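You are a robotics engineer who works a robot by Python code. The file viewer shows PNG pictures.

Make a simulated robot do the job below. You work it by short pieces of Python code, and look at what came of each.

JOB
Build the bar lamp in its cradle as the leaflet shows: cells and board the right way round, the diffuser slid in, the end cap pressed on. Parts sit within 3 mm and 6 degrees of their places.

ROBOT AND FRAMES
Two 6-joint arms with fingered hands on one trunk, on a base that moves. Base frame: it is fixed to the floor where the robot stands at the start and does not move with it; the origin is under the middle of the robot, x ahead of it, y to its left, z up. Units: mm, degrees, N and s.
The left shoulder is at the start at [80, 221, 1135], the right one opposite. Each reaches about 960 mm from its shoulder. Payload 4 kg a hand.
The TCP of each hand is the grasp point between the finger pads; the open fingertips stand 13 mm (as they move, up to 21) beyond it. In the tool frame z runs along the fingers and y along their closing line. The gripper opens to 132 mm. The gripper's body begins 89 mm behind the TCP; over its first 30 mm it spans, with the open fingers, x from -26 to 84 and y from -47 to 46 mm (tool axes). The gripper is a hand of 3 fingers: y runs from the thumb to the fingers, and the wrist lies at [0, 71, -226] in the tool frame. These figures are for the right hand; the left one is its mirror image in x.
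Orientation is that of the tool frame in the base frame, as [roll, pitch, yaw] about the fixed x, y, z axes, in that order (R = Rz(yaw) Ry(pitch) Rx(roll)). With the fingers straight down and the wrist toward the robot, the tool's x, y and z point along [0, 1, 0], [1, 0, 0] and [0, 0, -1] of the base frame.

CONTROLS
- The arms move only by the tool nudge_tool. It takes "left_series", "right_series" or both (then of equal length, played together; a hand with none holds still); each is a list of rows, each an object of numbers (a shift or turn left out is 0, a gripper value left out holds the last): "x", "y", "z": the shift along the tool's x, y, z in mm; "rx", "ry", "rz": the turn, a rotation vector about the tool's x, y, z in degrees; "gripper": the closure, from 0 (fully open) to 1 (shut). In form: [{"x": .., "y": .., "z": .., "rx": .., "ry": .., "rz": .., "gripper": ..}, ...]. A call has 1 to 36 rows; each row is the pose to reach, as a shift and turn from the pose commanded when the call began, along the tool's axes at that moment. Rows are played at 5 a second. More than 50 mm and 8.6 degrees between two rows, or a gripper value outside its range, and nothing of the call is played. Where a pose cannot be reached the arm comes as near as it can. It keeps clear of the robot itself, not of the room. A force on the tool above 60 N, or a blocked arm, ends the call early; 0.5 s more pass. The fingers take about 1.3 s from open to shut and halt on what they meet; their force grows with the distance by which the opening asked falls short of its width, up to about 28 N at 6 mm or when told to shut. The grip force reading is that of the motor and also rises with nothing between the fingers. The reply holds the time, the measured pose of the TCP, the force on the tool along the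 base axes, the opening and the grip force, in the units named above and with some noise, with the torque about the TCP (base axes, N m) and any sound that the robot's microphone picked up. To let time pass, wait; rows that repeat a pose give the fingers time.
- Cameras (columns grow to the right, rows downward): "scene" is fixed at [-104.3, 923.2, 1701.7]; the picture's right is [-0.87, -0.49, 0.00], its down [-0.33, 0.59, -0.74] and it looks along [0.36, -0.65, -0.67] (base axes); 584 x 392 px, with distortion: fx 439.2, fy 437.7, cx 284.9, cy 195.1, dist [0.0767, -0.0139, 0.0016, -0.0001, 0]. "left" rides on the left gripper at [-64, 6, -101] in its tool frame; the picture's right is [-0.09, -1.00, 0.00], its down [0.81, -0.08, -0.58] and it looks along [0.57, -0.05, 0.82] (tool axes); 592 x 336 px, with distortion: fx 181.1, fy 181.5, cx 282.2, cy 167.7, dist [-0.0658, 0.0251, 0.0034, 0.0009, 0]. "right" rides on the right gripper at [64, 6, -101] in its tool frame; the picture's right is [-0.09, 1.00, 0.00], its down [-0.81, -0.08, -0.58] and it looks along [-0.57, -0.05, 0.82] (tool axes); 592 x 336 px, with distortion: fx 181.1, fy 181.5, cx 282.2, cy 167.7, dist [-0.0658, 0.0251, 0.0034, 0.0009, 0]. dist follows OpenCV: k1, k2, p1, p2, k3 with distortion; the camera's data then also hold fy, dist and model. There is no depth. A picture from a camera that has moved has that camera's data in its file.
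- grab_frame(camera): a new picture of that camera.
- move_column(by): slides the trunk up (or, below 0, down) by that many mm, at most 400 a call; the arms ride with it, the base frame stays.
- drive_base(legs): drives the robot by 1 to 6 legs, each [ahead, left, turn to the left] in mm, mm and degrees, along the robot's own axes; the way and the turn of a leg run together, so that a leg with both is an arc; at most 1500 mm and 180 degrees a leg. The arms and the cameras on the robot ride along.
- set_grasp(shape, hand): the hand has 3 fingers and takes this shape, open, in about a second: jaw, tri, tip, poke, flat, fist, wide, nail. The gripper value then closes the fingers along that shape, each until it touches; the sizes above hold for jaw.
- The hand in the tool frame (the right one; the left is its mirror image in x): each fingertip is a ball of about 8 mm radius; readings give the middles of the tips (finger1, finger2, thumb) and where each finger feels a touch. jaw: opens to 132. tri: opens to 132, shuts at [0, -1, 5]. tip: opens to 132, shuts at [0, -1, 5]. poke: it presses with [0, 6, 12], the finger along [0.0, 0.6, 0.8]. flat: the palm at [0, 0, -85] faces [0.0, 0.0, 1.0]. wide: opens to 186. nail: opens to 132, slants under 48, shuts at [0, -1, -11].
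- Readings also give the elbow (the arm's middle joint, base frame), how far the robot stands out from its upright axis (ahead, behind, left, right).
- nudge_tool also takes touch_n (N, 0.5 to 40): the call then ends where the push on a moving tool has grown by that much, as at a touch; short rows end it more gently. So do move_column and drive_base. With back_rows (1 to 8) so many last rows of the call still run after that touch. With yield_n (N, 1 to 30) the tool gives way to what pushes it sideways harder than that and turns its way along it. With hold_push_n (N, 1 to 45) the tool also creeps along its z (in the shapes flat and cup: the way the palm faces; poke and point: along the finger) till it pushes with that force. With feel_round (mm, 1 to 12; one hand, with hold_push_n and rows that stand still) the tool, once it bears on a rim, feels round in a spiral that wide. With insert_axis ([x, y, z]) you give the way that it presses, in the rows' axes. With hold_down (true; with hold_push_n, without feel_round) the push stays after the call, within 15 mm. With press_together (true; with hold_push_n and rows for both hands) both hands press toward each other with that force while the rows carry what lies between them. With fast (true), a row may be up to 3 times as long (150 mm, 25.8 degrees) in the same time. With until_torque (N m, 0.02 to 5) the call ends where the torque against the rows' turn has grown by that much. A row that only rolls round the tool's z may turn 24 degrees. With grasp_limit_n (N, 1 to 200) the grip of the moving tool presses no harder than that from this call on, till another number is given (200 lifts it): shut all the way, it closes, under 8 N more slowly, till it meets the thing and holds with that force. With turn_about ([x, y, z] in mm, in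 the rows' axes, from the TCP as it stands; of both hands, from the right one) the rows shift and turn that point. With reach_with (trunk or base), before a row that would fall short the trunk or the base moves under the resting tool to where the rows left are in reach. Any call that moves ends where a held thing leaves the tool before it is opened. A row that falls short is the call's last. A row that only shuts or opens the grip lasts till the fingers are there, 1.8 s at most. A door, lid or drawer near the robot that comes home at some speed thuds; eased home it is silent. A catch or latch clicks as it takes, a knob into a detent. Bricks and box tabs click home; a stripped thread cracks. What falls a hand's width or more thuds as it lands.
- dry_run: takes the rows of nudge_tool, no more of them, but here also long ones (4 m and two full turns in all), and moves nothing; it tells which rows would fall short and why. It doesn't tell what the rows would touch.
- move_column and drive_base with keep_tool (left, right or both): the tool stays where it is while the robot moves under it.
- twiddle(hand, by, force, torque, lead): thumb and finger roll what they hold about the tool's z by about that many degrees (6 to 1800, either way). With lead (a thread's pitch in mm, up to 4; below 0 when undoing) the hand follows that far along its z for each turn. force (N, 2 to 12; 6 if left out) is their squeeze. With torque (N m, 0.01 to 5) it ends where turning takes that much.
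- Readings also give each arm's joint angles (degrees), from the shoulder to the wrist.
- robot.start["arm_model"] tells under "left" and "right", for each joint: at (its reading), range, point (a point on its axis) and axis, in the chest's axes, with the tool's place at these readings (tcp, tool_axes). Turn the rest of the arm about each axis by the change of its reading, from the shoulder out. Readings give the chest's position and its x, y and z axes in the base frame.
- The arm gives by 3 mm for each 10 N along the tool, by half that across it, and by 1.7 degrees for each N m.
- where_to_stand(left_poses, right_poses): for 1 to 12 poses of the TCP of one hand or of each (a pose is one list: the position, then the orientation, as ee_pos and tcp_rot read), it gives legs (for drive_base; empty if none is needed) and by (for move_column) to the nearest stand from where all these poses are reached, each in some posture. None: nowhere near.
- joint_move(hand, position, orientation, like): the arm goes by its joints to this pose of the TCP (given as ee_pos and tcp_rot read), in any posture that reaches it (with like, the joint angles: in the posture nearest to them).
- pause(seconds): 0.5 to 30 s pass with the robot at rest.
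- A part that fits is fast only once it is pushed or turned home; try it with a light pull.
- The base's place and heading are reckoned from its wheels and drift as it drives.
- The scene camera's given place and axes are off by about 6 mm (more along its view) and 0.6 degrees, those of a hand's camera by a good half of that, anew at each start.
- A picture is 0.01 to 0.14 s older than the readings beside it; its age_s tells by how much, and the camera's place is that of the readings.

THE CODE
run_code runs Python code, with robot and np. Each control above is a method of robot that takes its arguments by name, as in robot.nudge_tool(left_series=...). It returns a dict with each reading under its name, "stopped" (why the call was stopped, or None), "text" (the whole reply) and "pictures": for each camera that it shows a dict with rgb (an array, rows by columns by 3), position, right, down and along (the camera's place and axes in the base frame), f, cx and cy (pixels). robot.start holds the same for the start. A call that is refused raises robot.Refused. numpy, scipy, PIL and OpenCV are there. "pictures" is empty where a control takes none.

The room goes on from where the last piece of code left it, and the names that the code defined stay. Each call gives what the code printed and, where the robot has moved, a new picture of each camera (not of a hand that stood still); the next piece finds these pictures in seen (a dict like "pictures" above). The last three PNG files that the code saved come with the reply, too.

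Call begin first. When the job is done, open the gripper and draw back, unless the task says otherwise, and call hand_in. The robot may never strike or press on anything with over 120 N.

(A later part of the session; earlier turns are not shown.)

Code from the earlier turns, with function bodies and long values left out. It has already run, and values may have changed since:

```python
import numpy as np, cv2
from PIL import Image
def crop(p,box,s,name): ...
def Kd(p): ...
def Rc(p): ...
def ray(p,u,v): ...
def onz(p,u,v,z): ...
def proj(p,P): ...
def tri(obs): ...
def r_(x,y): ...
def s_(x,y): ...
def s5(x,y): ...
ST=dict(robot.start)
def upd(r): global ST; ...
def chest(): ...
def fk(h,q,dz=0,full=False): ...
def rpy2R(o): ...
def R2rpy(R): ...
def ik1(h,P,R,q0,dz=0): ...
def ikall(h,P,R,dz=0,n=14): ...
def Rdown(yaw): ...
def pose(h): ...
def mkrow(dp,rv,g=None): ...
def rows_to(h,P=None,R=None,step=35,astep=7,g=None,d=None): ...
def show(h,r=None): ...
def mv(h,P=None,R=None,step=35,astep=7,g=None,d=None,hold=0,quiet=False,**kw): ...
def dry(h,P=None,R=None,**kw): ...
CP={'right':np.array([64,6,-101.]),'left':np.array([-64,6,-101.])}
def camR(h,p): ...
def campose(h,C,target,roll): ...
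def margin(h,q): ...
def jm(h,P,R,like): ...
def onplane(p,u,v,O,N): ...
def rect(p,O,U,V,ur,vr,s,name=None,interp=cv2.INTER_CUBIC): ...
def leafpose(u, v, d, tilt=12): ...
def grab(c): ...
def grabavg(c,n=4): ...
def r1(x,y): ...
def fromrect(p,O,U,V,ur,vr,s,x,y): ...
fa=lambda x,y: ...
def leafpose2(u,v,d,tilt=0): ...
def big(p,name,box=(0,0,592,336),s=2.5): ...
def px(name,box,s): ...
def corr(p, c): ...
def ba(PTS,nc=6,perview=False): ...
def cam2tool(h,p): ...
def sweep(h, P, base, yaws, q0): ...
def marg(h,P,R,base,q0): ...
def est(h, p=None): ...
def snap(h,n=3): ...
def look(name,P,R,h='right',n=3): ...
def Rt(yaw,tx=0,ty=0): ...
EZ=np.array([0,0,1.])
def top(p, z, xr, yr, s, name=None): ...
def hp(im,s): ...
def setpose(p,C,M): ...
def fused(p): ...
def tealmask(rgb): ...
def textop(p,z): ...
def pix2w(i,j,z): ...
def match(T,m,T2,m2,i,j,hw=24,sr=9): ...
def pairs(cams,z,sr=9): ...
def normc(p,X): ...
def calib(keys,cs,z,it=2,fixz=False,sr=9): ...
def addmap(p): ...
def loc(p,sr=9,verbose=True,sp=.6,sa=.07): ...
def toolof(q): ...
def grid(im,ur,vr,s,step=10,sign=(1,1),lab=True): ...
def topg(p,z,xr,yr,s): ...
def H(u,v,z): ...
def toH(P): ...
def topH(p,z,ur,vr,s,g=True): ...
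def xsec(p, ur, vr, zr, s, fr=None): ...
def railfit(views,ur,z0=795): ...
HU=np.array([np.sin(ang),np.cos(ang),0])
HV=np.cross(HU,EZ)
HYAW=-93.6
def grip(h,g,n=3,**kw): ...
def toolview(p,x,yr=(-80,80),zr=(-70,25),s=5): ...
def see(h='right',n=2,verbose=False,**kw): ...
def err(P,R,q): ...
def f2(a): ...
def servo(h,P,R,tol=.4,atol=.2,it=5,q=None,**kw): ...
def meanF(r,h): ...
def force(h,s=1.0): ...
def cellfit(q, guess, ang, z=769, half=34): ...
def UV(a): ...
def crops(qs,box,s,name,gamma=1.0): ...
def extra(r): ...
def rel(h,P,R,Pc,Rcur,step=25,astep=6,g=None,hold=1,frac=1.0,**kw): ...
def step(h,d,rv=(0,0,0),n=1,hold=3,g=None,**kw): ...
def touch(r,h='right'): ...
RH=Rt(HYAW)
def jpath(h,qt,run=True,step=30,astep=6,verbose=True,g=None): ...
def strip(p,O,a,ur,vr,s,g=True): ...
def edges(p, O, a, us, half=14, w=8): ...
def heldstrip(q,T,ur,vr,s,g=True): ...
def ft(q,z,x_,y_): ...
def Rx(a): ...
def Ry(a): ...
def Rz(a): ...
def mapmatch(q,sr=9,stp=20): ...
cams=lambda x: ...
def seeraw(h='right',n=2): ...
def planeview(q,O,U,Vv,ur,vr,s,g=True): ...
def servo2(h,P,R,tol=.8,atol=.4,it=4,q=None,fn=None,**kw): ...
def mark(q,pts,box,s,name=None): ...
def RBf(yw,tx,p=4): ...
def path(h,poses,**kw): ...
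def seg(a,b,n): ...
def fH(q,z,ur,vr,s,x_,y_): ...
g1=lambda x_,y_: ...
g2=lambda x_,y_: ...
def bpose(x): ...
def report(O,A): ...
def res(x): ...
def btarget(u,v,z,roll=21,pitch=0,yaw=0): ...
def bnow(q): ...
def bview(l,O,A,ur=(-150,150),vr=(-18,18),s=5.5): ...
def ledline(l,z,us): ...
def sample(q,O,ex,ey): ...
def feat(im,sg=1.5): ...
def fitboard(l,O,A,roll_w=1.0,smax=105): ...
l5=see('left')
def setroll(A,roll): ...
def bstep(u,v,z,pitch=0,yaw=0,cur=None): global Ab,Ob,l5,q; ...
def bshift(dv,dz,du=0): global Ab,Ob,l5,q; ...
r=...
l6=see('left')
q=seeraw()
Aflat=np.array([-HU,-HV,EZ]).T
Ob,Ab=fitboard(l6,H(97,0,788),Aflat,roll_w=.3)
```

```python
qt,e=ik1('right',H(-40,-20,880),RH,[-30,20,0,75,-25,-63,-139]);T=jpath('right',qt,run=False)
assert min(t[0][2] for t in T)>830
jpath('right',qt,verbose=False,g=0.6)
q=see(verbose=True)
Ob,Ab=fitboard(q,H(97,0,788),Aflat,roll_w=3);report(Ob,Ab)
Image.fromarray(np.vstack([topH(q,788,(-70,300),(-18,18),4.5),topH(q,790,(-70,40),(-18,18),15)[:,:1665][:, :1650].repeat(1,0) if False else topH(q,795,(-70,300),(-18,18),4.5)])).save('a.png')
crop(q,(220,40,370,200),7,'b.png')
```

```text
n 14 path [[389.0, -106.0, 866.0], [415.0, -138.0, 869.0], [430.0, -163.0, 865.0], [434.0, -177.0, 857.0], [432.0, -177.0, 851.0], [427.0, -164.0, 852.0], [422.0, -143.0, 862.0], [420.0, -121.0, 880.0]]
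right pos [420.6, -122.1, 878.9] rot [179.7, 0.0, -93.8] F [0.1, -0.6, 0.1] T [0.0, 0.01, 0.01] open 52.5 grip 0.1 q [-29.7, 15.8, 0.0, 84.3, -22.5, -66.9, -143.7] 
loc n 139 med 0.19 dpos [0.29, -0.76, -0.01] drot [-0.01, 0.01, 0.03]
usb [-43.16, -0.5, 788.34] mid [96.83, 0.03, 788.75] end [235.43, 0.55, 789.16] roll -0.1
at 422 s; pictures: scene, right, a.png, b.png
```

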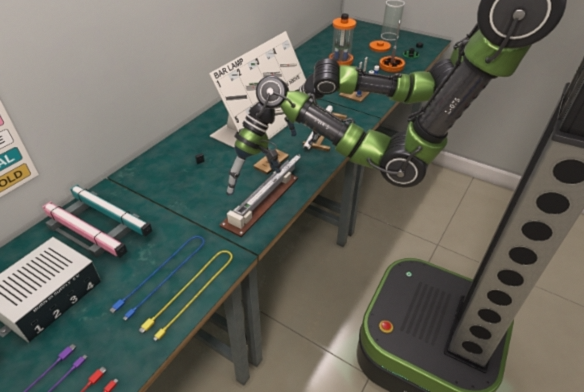

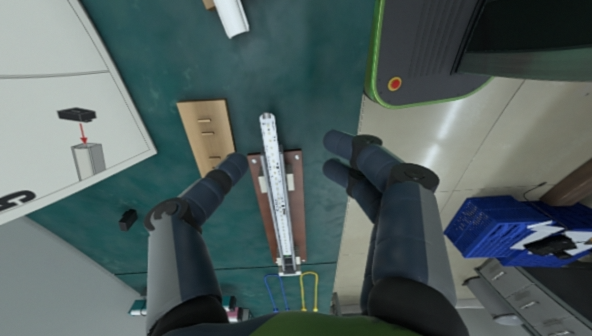

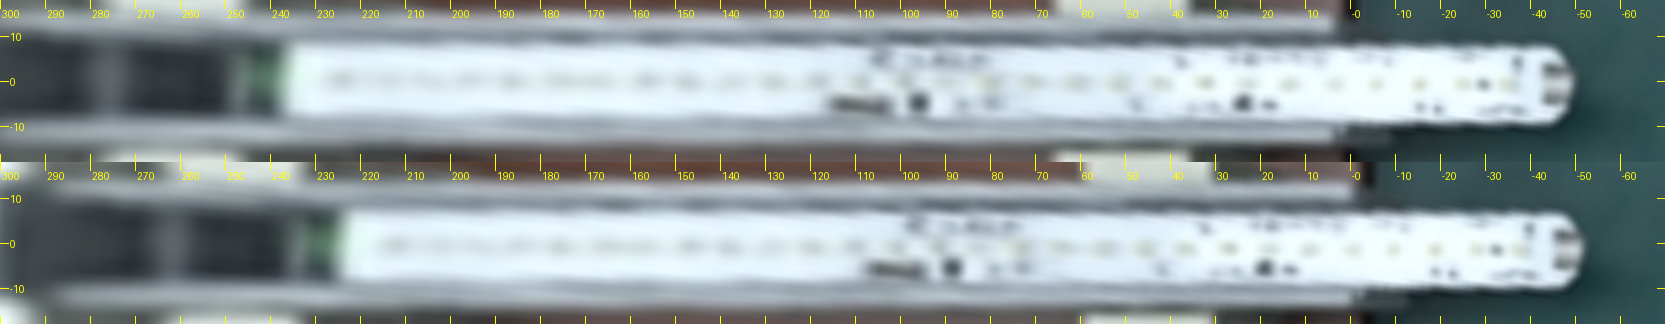

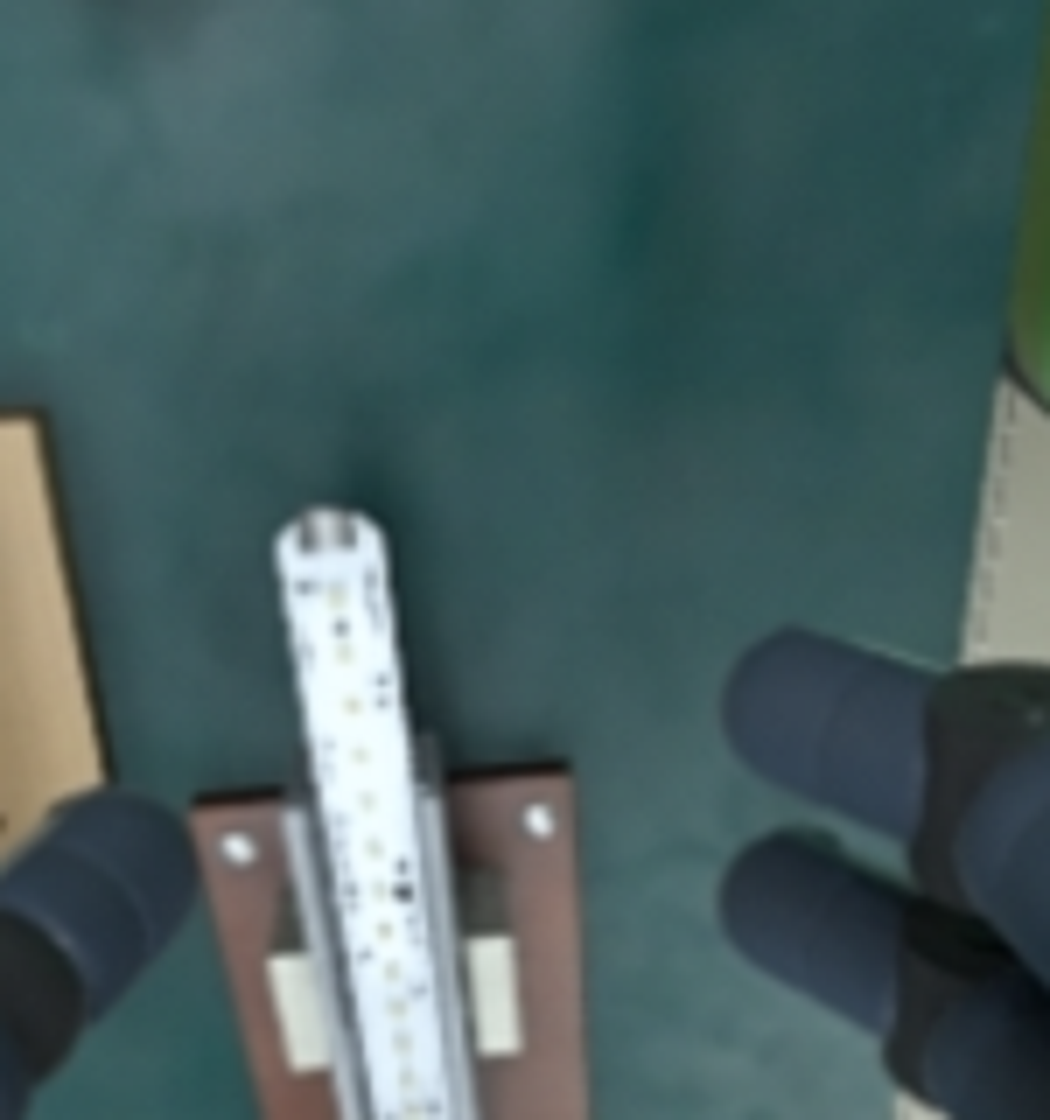

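```python
mv('left',[505,110,900],Rt(-3.6,0,-10),quiet=True)
q=servo('right',H(-68,-35.2,810),RH,tol=1.5,atol=.5,step=15,it=2)
q=servo('right',H(-66,-35.2,794.8),RH,tol=.8,atol=.5,step=4,q=q,it=3)
r=rel('right',H(-42,-35.2,794.8),q['tool'][1],*q['tool'],step=1.0,touch_n=2.5,hold=2);print(touch(r),meanF(r,'right'))
q=see();l6=see('left');print(f2(toH(q['tool'][0])))
uo=toH(q['tool'][0])[0]+8+147.5
Ob,Ab=fitboard(l6,H(uo,0,788.5),Aflat,roll_w=3);report(Ob,Ab)
Image.fromarray(topH(l6,788.5,(-60,310),(-18,18),4.5)).save('a.png')
crop(q,(180,90,330,220),7,'b.png')
```

```text
err [-18.3, -24.62, -68.99] [-0.21, -0.23, 0.21] F [-0.3, 0.4, -0.2]
  err [-1.93, 1.02, 0.87] [0.32, -0.17, -0.29] F [0.5, -0.4, 0.2]
  end [-0.12, -0.04, -0.84] [0.04, 0.21, 0.25] F [-0.4, 0.9, 0.6]
  err [0.0, 1.95, -16.04] [0.04, 0.21, 0.25] F [-0.4, 0.9, 0.6]
  err [-0.42, -0.13, 1.44] [-0.19, -0.16, 0.23] F [0.6, -0.4, -0.5]
  err [-0.0, -0.53, 0.15] [0.23, 0.02, -0.19] F [0.1, 0.1, -0.7]
  ! ["stopped in row 14 (right hand): the force on the tool changed by as much as was asked; the commanded pose now lies on the row's line, as far along as the tool got"]
['right_touch: [-, -, [-7.2, -35.4, 3.2]]'] None
[-56.1, -35.32, 795.63]
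usb [-41.37, -0.27, 788.71] mid [98.62, 0.12, 789.34] end [237.22, 0.51, 789.97] roll -1.6
at 432 s; pictures: scene, right, left, a.png, b.png
```

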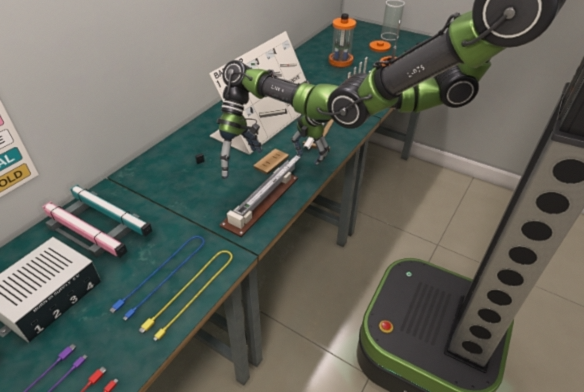

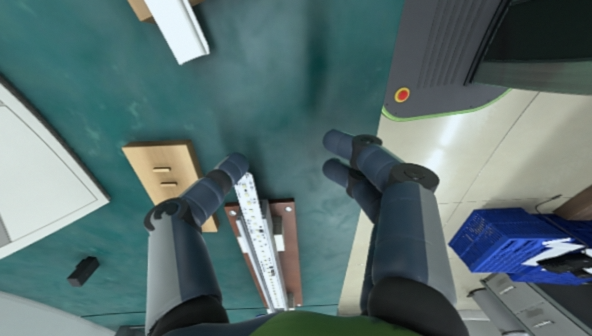

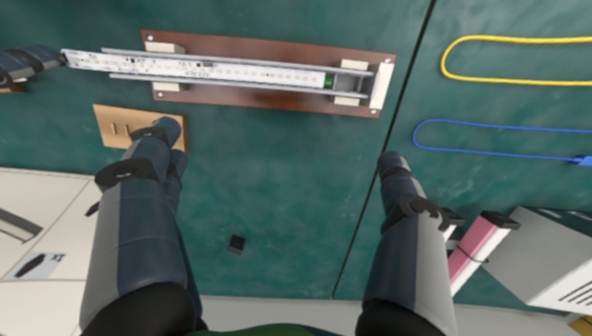

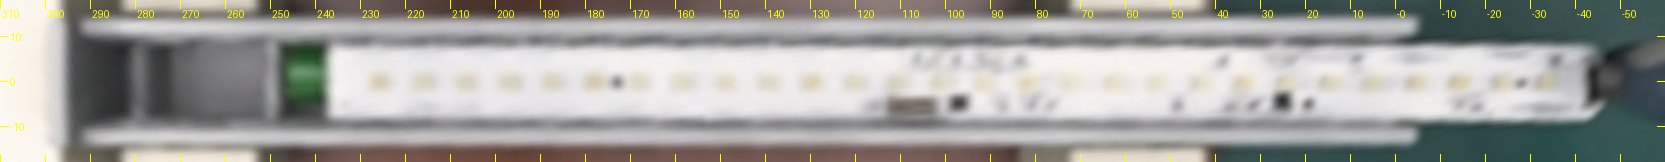

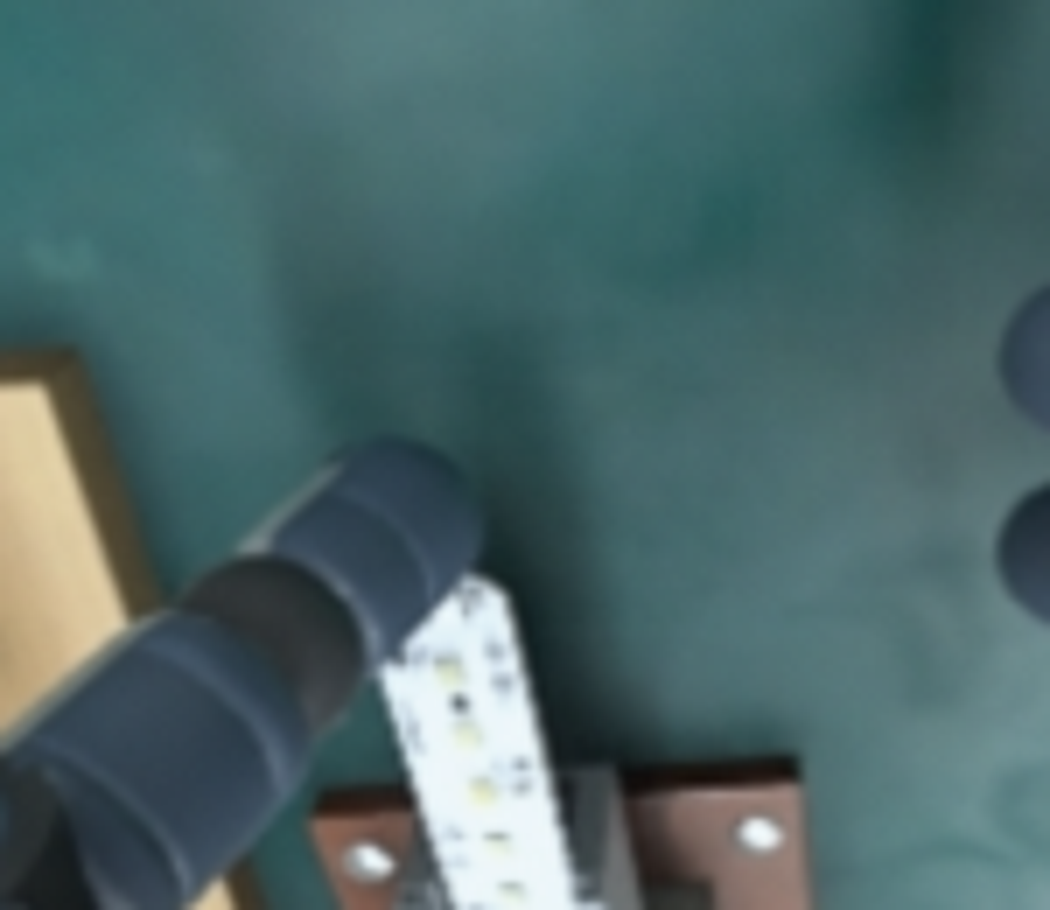

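```python
step('right',-HU*8,n=2,hold=0);step('right',[0,0,20],n=2,hold=0)
RP=Rt(HYAW,0,-35);TH=np.array([0,-35.2,4.3])
def thumbto(u,v,z): return H(u,v,z)-RP@TH
print(ik1('right',thumbto(-58,0,784),RP,ST['right_joint angles']),toH(thumbto(-58,0,784)+RP@CP['right']))
mv('right',thumbto(-66,0,810),RP,quiet=True,astep=5)
q=servo('right',thumbto(-60,0.5,783.8),RP,tol=.8,atol=.5,step=5,it=4)
print(f2(toH(q['tool'][0]+q['tool'][1]@TH)))
crop(q,(180,90,330,250),7,'b.png')
```

```text
(array([ -13.1,    5.2,    0. ,   75.5,   25.3,  -33.6, -165.4]), np.float64(1.3399417445856607e-13)) [-170.8  -41.2  833.5]
  err [-2.46, 5.37, -24.54] [-0.05, 0.18, -0.23] F [0.3, 0.5, -0.4]
loc: few 0
  err [0.74, -0.04, 1.01] [-0.06, 0.27, -0.29] F [-0.1, 1.0, 0.1]
loc: few 0
  err [0.16, -0.53, 0.32] [0.18, -0.18, 0.2] F [0.1, 0.1, 0.4]
[-59.62, 0.31, 783.37]
at 438 s; pictures: scene, right, b.png
```

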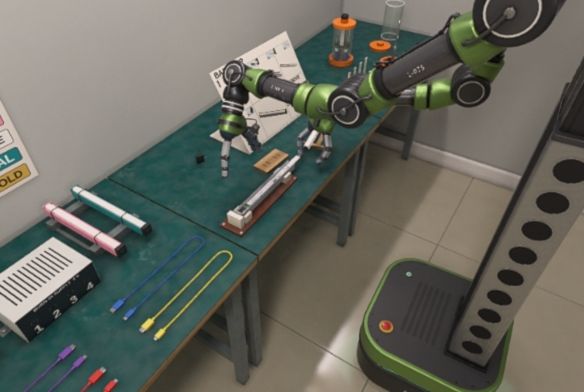

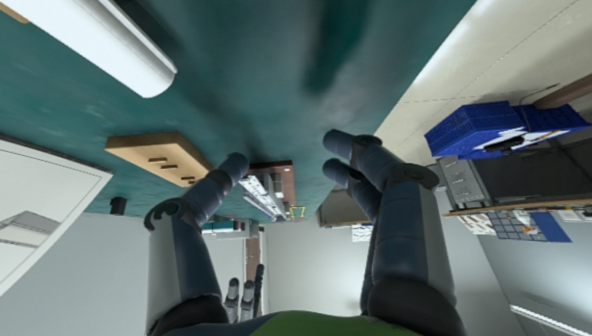

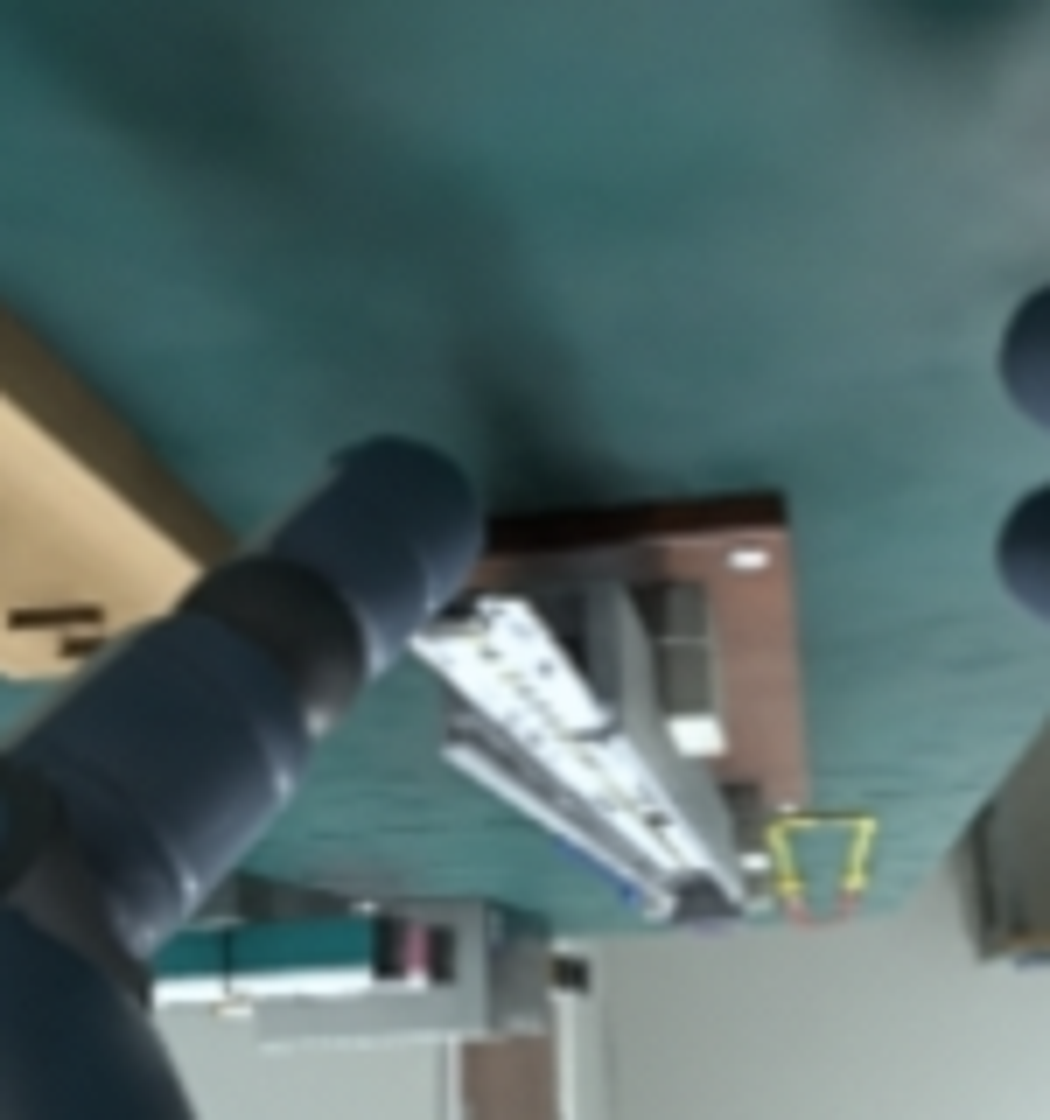

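```python
def hpath(pts,h='right',**kw):
    R=pose(h)[1]
    rows=[mkrow(R.T@(u*HU+v*HV+z*EZ),(0,0,0)) for u,v,z in pts]
    r=upd(robot.nudge_tool(**{h+'_series':rows},**kw));print(extra(r),touch(r,h),meanF(r,h),ST[h+'_ft_force']);return r
pts_=[(u,0,0) for u in (1.5,3,4,4.8,4.8)]+[(4.8+.25*i,0,1.0*i) for i in range(1,6)]+[(6.05,0,5)]+[(6+i,0,5) for i in range(1,15)]+[(20,0,5)]*2
r=hpath(pts_,touch_n=4)
q=seeraw();th=toH(q['tool'][0]+q['tool'][1]@TH);print(f2(th));l6=see('left')
Ob,Ab=fitboard(l6,H(th[0]+6.2+147.5,0,790),Aflat,roll_w=3);report(Ob,Ab)
Image.fromarray(topH(l6,788.5,(-60,310),(-18,18),4.5)).save('a.png')
crop(q,(180,90,330,250),7,'b.png')
```

```text
[] [] [-0.2 -0.5  0.1] [0.1, -0.1, -0.8]
[-40.55, 0.62, 789.23]
usb [-25.02, 0.13, 788.49] mid [114.98, 0.03, 789.33] end [253.58, -0.07, 790.17] roll -0.5
at 444 s; pictures: scene, right, a.png, b.png
```

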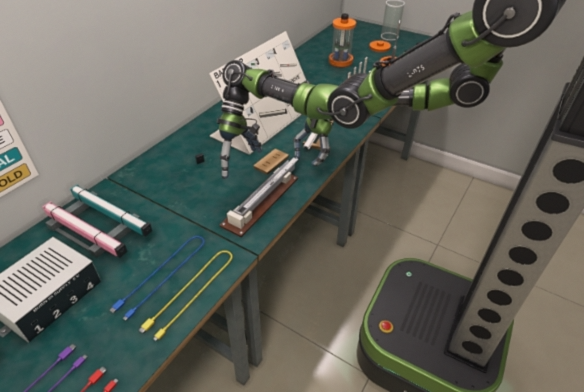

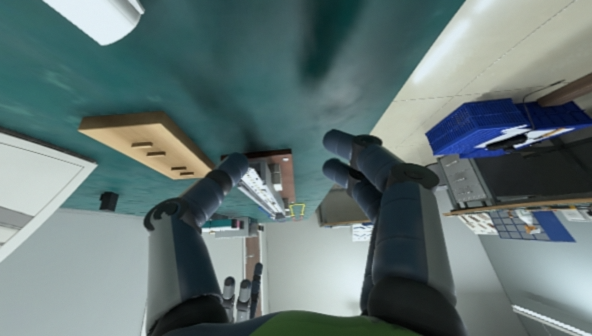

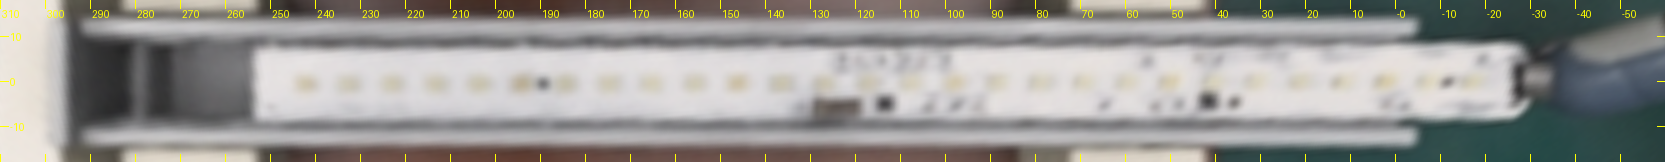

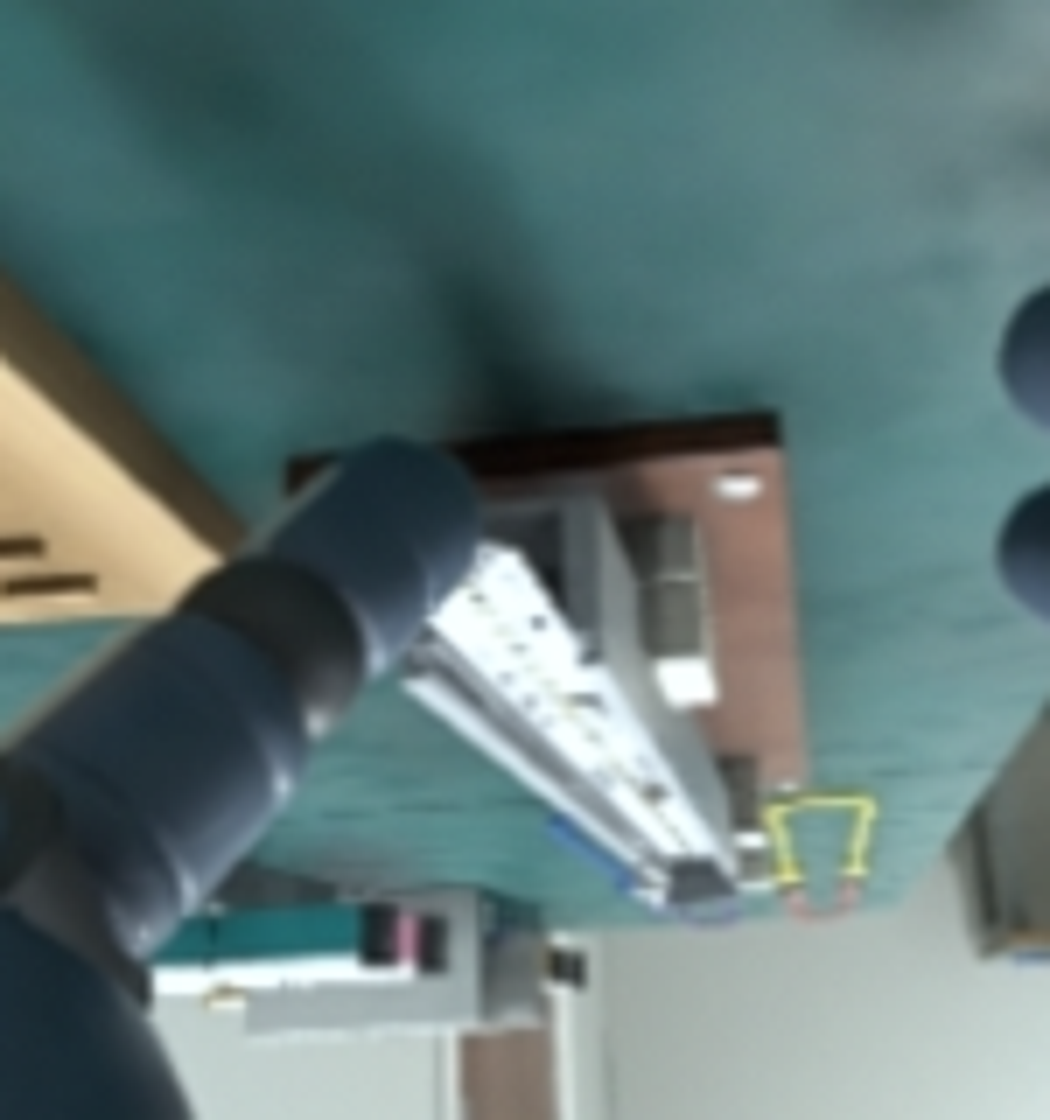

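```python
r=hpath([(1.5*i,-0.6*min(1,i/5),0) for i in range(1,19)]+[(27+.8*i,-.6,0) for i in range(1,13)],touch_n=2.5)
q=seeraw();th=toH(q['tool'][0]+q['tool'][1]@TH);print(f2(th),force('right'));l6=see('left')
Ob,Ab=fitboard(l6,H(th[0]+8+147.5,0,789),Aflat,roll_w=3);report(Ob,Ab)
Image.fromarray(np.vstack([topH(l6,788.5,(-30,310),(-18,18),5),topH(l6,795,(-30,310),(-18,18),5)])).save('a.png')
```

```text
[] ['right_touch: [-, -, [-5.8, -34.8, 8.0]]'] None [-0.1, -1.8, 0.0]
[-3.67, -0.19, 789.02] [-0.6 -2.5  0.7]
usb [10.46, 0.6, 788.7] mid [150.46, 0.65, 789.07] end [289.06, 0.71, 789.44] roll -0.5
at 452 s; pictures: scene, right, a.png
```

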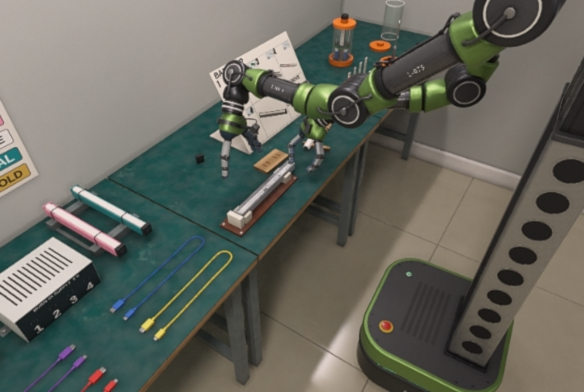

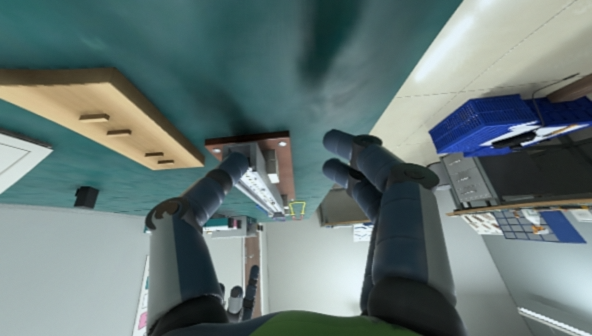

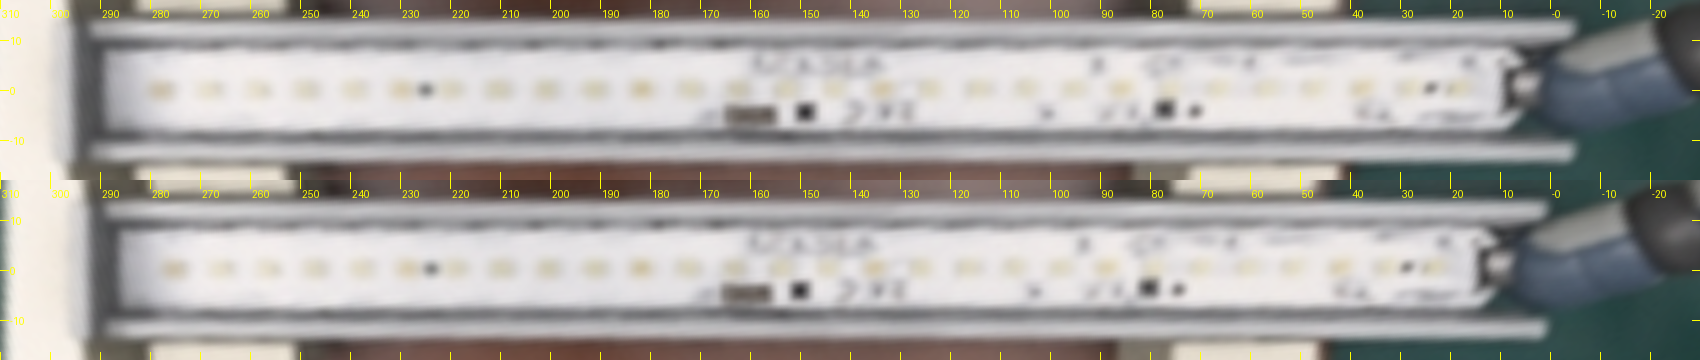

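```python
step('right',-HU*15,n=3,hold=0);step('right',[0,0,45],n=3,hold=0)
l6=see('left');Ob0,Ab0=fitboard(l6,Ob,Aflat,roll_w=3);report(Ob0,Ab0)
grip('right',0.0,n=4)
TH0=np.array([0,-75.2,4.2])
P=H(45,-0.3,815)-RH@TH0;print(P,ik1('right',P,RH,ST['right_joint angles']))
mv('right',P+[0,0,20],RH,quiet=True,astep=5)
q=servo('right',P-[0,0,8],RH,tol=.7,atol=.5,step=8,it=4)
l7=see('left');Image.fromarray(topH(l7,795,(-30,310),(-30,30),5)).save('a.png')
Image.fromarray(toolview(q,0,(-110,-40),(-50,35),10)).save('b.png')
```

```text
usb [10.37, 0.95, 788.54] mid [150.36, 0.77, 788.94] end [288.96, 0.59, 789.33] roll -0.2
0.0 open 130.7 force 0.0 [[11.7, 73.7, 5.0], [-11.7, 74.6, 5.3], [0.4, -74.7, 3.8]]  ['left_mean force: [-0.17, 0.04, -0.1]', 'right_mean force: [0.12, 0.1, -0.12]', "right joints allow a turn about the tool's z of: [340.0, -10.0]"]
[369.5 -32.4 819.2] (array([ -41.7,   17.9,    0. ,   70.9,  -31.2,  -62.1, -126.4]), np.float64(2.130473839423361e-13))
  err [0.04, 1.7, -28.16] [0.17, 0.06, -0.03] F [0.5, 0.3, 0.3]
  err [0.29, -0.19, -0.09] [0.13, 0.11, 0.03] F [0.0, -0.3, -0.1]
at 460 s; pictures: scene, right, a.png, b.png
```

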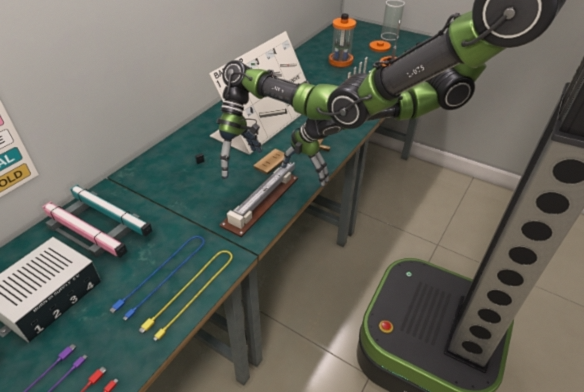

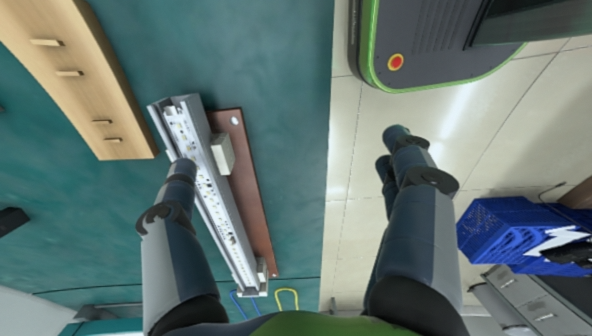

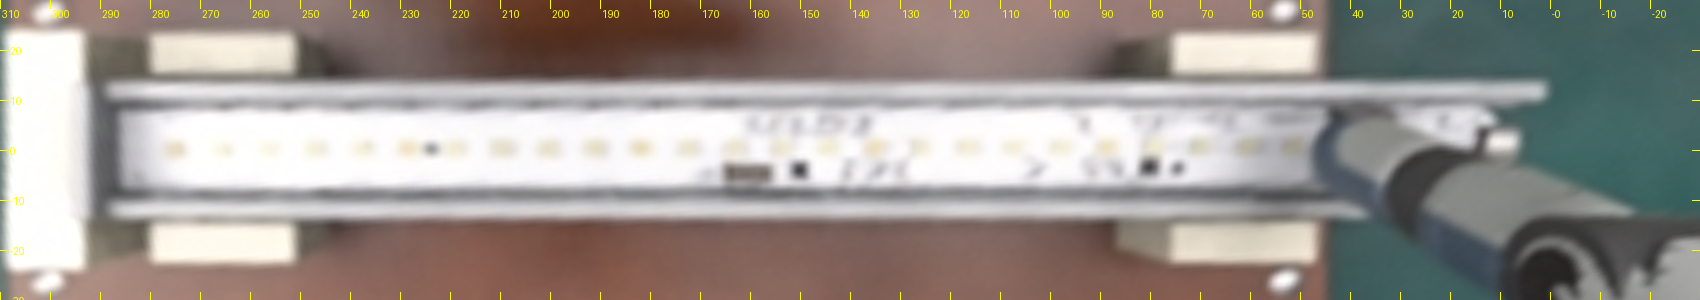

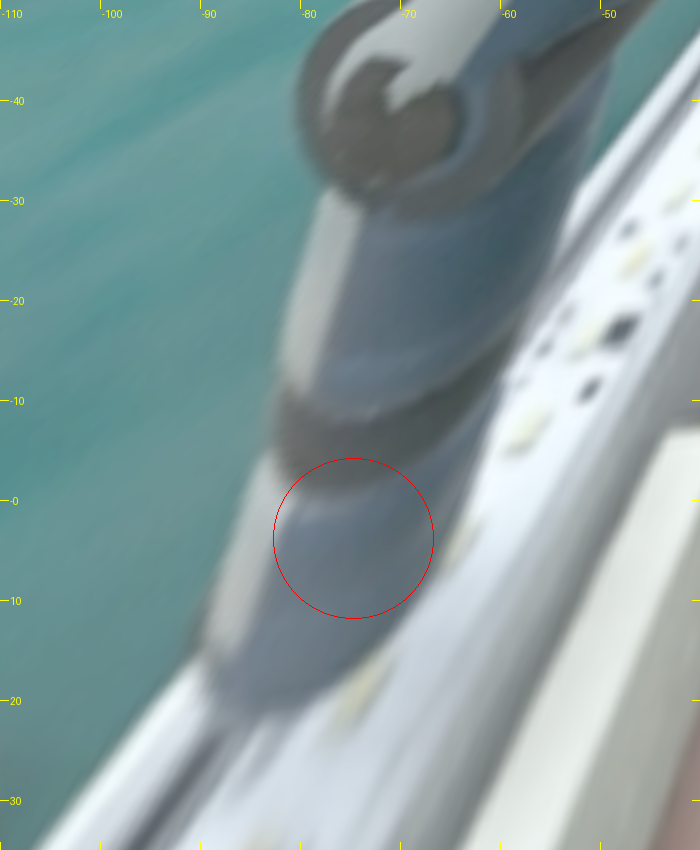

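```python
def boardu():
    l=see('left',2);o,a=fitboard(l,Ob0,Aflat,roll_w=3,smax=85);return toH(o),l
u0=boardu()[0];print('start',f2(u0))
r=step('right',[0,0,-8.0]-0.5*HV,n=8,touch_n=2.5);print(touch(r),meanF(r,'right'),ST['right_ee_pos'])
for i in range(6):
    F=force('right',.8)
    if F[2]>1.0: break
    r=step('right',[0,0,-0.7]);print(touch(r),meanF(r,'right'),ST['right_ee_pos'])
print(F,f2(boardu()[0]-u0))
for i in range(4):
    d=boardu()[0][0]-u0[0]
    print('moved',round(d,2))
    if -1.9<d<-1.1: break
    r=step('right',HU*np.clip(-1.5-d,-1.3,1.3),n=2);print(touch(r),meanF(r,'right'))
step('right',[0,0,25],n=5,hold=1)
u1,l7=boardu();print('end',f2(u1),f2(u1-u0))
```

```text
start [150.4, 0.74, 789.0]
[] [-0.2  0.1  0.6] [367.7, -31.7, 801.7]
[] [ 0.1 -0.1  0. ] [367.6, -31.8, 801.7]
['right_touch: [-, -, [0.1, -74.8, 11.6]]'] [-0.1 -0.   1. ] [368.4, -31.2, 801.8]
['right_touch: [-, -, [0.4, -74.5, 12.9]]'] [-0.8 -0.1  1.8] [368.4, -31.0, 802.2]
['right_touch: [-, -, [-0.1, -74.3, 11.4]]'] [0.2 0.2 1.1] [367.4, -31.1, 801.0]
[-0.1  0.1  1.5] [-0.13, 0.15, -0.09]
moved -0.1
['right_touch: [-, -, [0.6, -75.4, 11.5]]'] [ 0.3 -0.1  1.9]
moved -1.09
['right_touch: [-, -, [1.1, -74.1, 12.4]]'] [ 0.6 -0.3  1.2]
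moved -1.36
end [149.03, -0.16, 788.97] [-1.37, -0.9, -0.03]
at 474 s; pictures: scene, right
```

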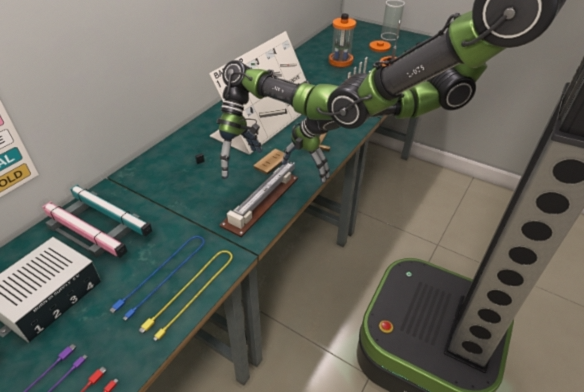

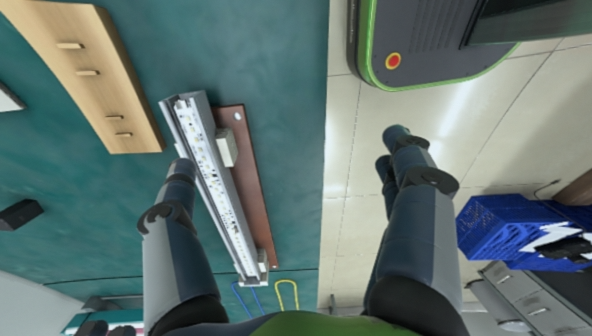

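```python
mv('left',[400,220,960],Rt(-20),quiet=True)
step('right',[0,0,30],n=2,hold=0)
mv('right',H(60,0,870),RH,quiet=True)
q0=ST['right_joint angles']
for ty,P in [(-25,H(60,6,850)),(-48,H(65,6,820)),(-48,H(72,6,790))]:
    R=Rt(HYAW,0,ty);q0,e=ik1('right',P,R,q0);print(toH(P+R@CP['right']),q0,e)
R=Rt(HYAW,0,-48)
mv('right',H(60,6,850),Rt(HYAW,0,-25),quiet=True)
mv('right',H(60,6,815),R,quiet=True,astep=4);e1=seeraw(n=3)
mv('right',H(72,6,786),R,step=6,touch_n=4);e2=seeraw(n=4)
print(toH(e1['position']),toH(e2['position']))
def endview(q,u=0.6,vr=(-18,18),zr=(765,805),s=20,gm=.8):
    im=rect(q,H(u,0,0),HV,EZ,vr,zr,s);return grid(np.clip(255*(im/255.)**gm,0,255).astype(np.uint8),vr,zr,s,2)
Image.fromarray(np.hstack([endview(e1),endview(e2)])).save('a.png')
```

```text
[-40.7   0.  914.5] [ -28.6   20.1    0.    69.3   -5.7  -43.6 -136.1] 2.3497465885458714e-13
[-52.9   0.  840. ] [ -21.8   17.8    0.    58.4   38.6  -22.6 -164.9] 6.891164215723719e-13
[-45.9   0.  810. ] [ -22.9   20.7    0.    49.2   45.3  -17.1 -172. ] 3.806494098777397
right pos [450.8, -12.5, 793.2] rot [179.7, 47.3, -94.1] F [0.1, 0.2, -0.9] T [-0.04, -0.04, -0.01] open 131.2 grip 0.1 q [-22.7, 19.9, 0.0, 51.1, 44.5, -18.1, -171.5] 
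   > right hand out of reach, approached as far as the arm can: row 6 (row 6: joint 6 at its end (1 is at the shoulder); short by 7.0 mm and 0.0 degrees)
   > right joints allow a turn about the tool's z of: [0.0, 0.0]
[-62.6   0.9 833. ] [-52.9  -0.6 812.5]
at 484 s; pictures: scene, right, left, a.png
```

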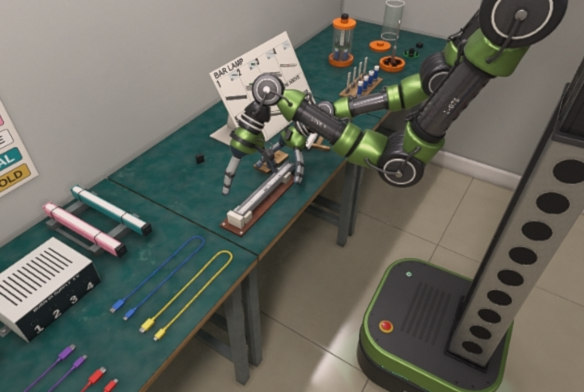

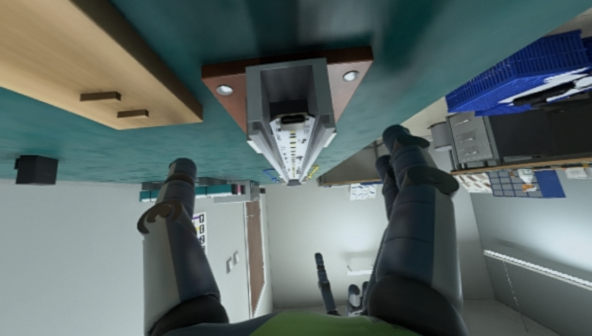

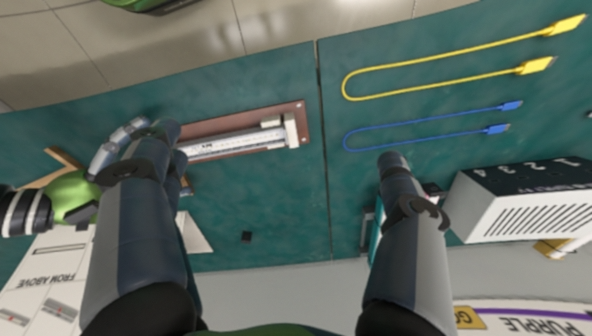

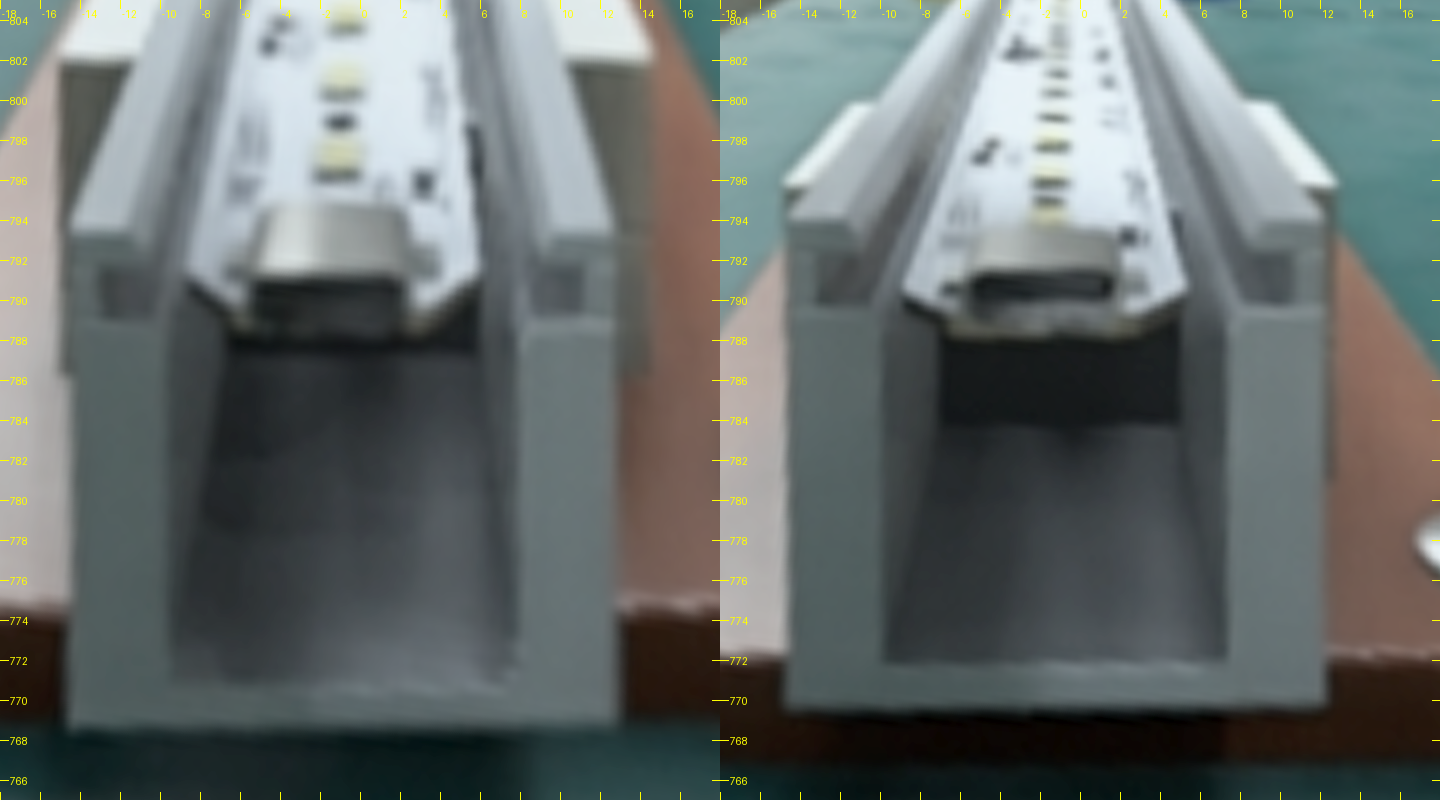

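```python
mv('right',H(60,6,850),Rt(HYAW,0,-30),step=12,astep=4,quiet=True)
mv('right',H(0,0,880),Rt(-120),quiet=True)
q0=ST['right_joint angles']
VP=[([490,-215,830],Rt(-172)),([450,-170,830],Rt(-172,0,20)),([490,-460,830],Rt(-172,0,-10)),([450,-480,835],Rt(-172,0,10))]
for P,R in VP:
    q0,e=ik1('right',np.array(P,float),R,q0);print(q0,round(e,1),P+R@CP['right'])
```

```text
[-21.   37.6   0.   41.2 -38.8 -89.5 -72.9] 0.0 [ 425.8 -218.   931. ]
[-24.4  52.6   0.   12.1 -32.8 -90.7 -73.1] 20.1 [ 423.8 -167.6  946.8]
[  4.5  21.    0.   67.8 -38.6 -73.4 -92.6] 0.0 [ 409.4 -465.3  918.4]
[   5.1   28.3    0.    57.3  -41.1  -85.7 -103.5] 0.0 [ 404.1 -480.4  945.6]
at 488 s; pictures: scene, right
```

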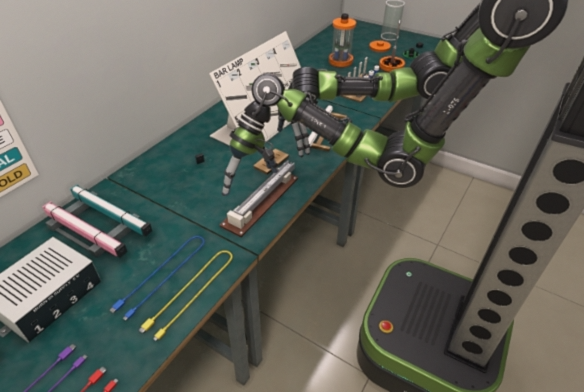

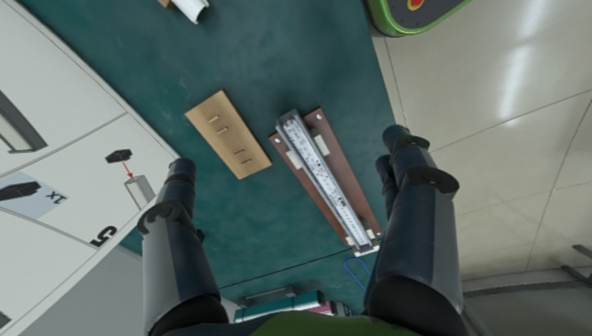

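```python
mv('right',[480,-190,850],Rt(-172,0,-10),quiet=True)
mv('right',[520,-195,800],Rt(-172,0,-15),quiet=True,step=15);da=see(n=3,verbose=True)
mv('right',[490,-350,820],Rt(-172,0,-10),quiet=True,step=20);db=see(n=3,verbose=True)
mv('right',[495,-465,805],Rt(-172,0,0),quiet=True,step=20);dc=see(n=3,verbose=True)
for q in (da,db,dc): print(q['position']);addmap(q)
def gam(im,g): return np.clip(255*(im/255.)**g,0,255).astype(np.uint8)
DO=np.array([471.0,-352,765]);Da=-8.0
Image.fromarray(np.vstack([gam(strip(da,DO,Da,(80,160),(-20,20),16),1.6),gam(strip(dc,DO,Da,(-155,-75),(-20,20),16),1.6)])).save('a.png')
Image.fromarray(np.vstack([strip(q,DO,Da,(-155,160),(-20,20),5.5) for q in (da,db,dc)])).save('b.png')
```

```text
loc n 59 med 0.11 dpos [1.22, -1.11, 0.49] drot [-0.02, -0.03, -0.01]
loc n 63 med 0.07 dpos [0.28, -0.45, -0.42] drot [0.0, -0.02, 0.03]
loc n 20 med 0.31 dpos [0.93, -0.3, -0.22] drot [-0.02, -0.03, 0.03]
[ 428.5 -205.4  882.8]
[ 405.6 -359.4  909.2]
[ 427.1 -470.1  908.7]
at 496 s; pictures: scene, right, a.png, b.png
```

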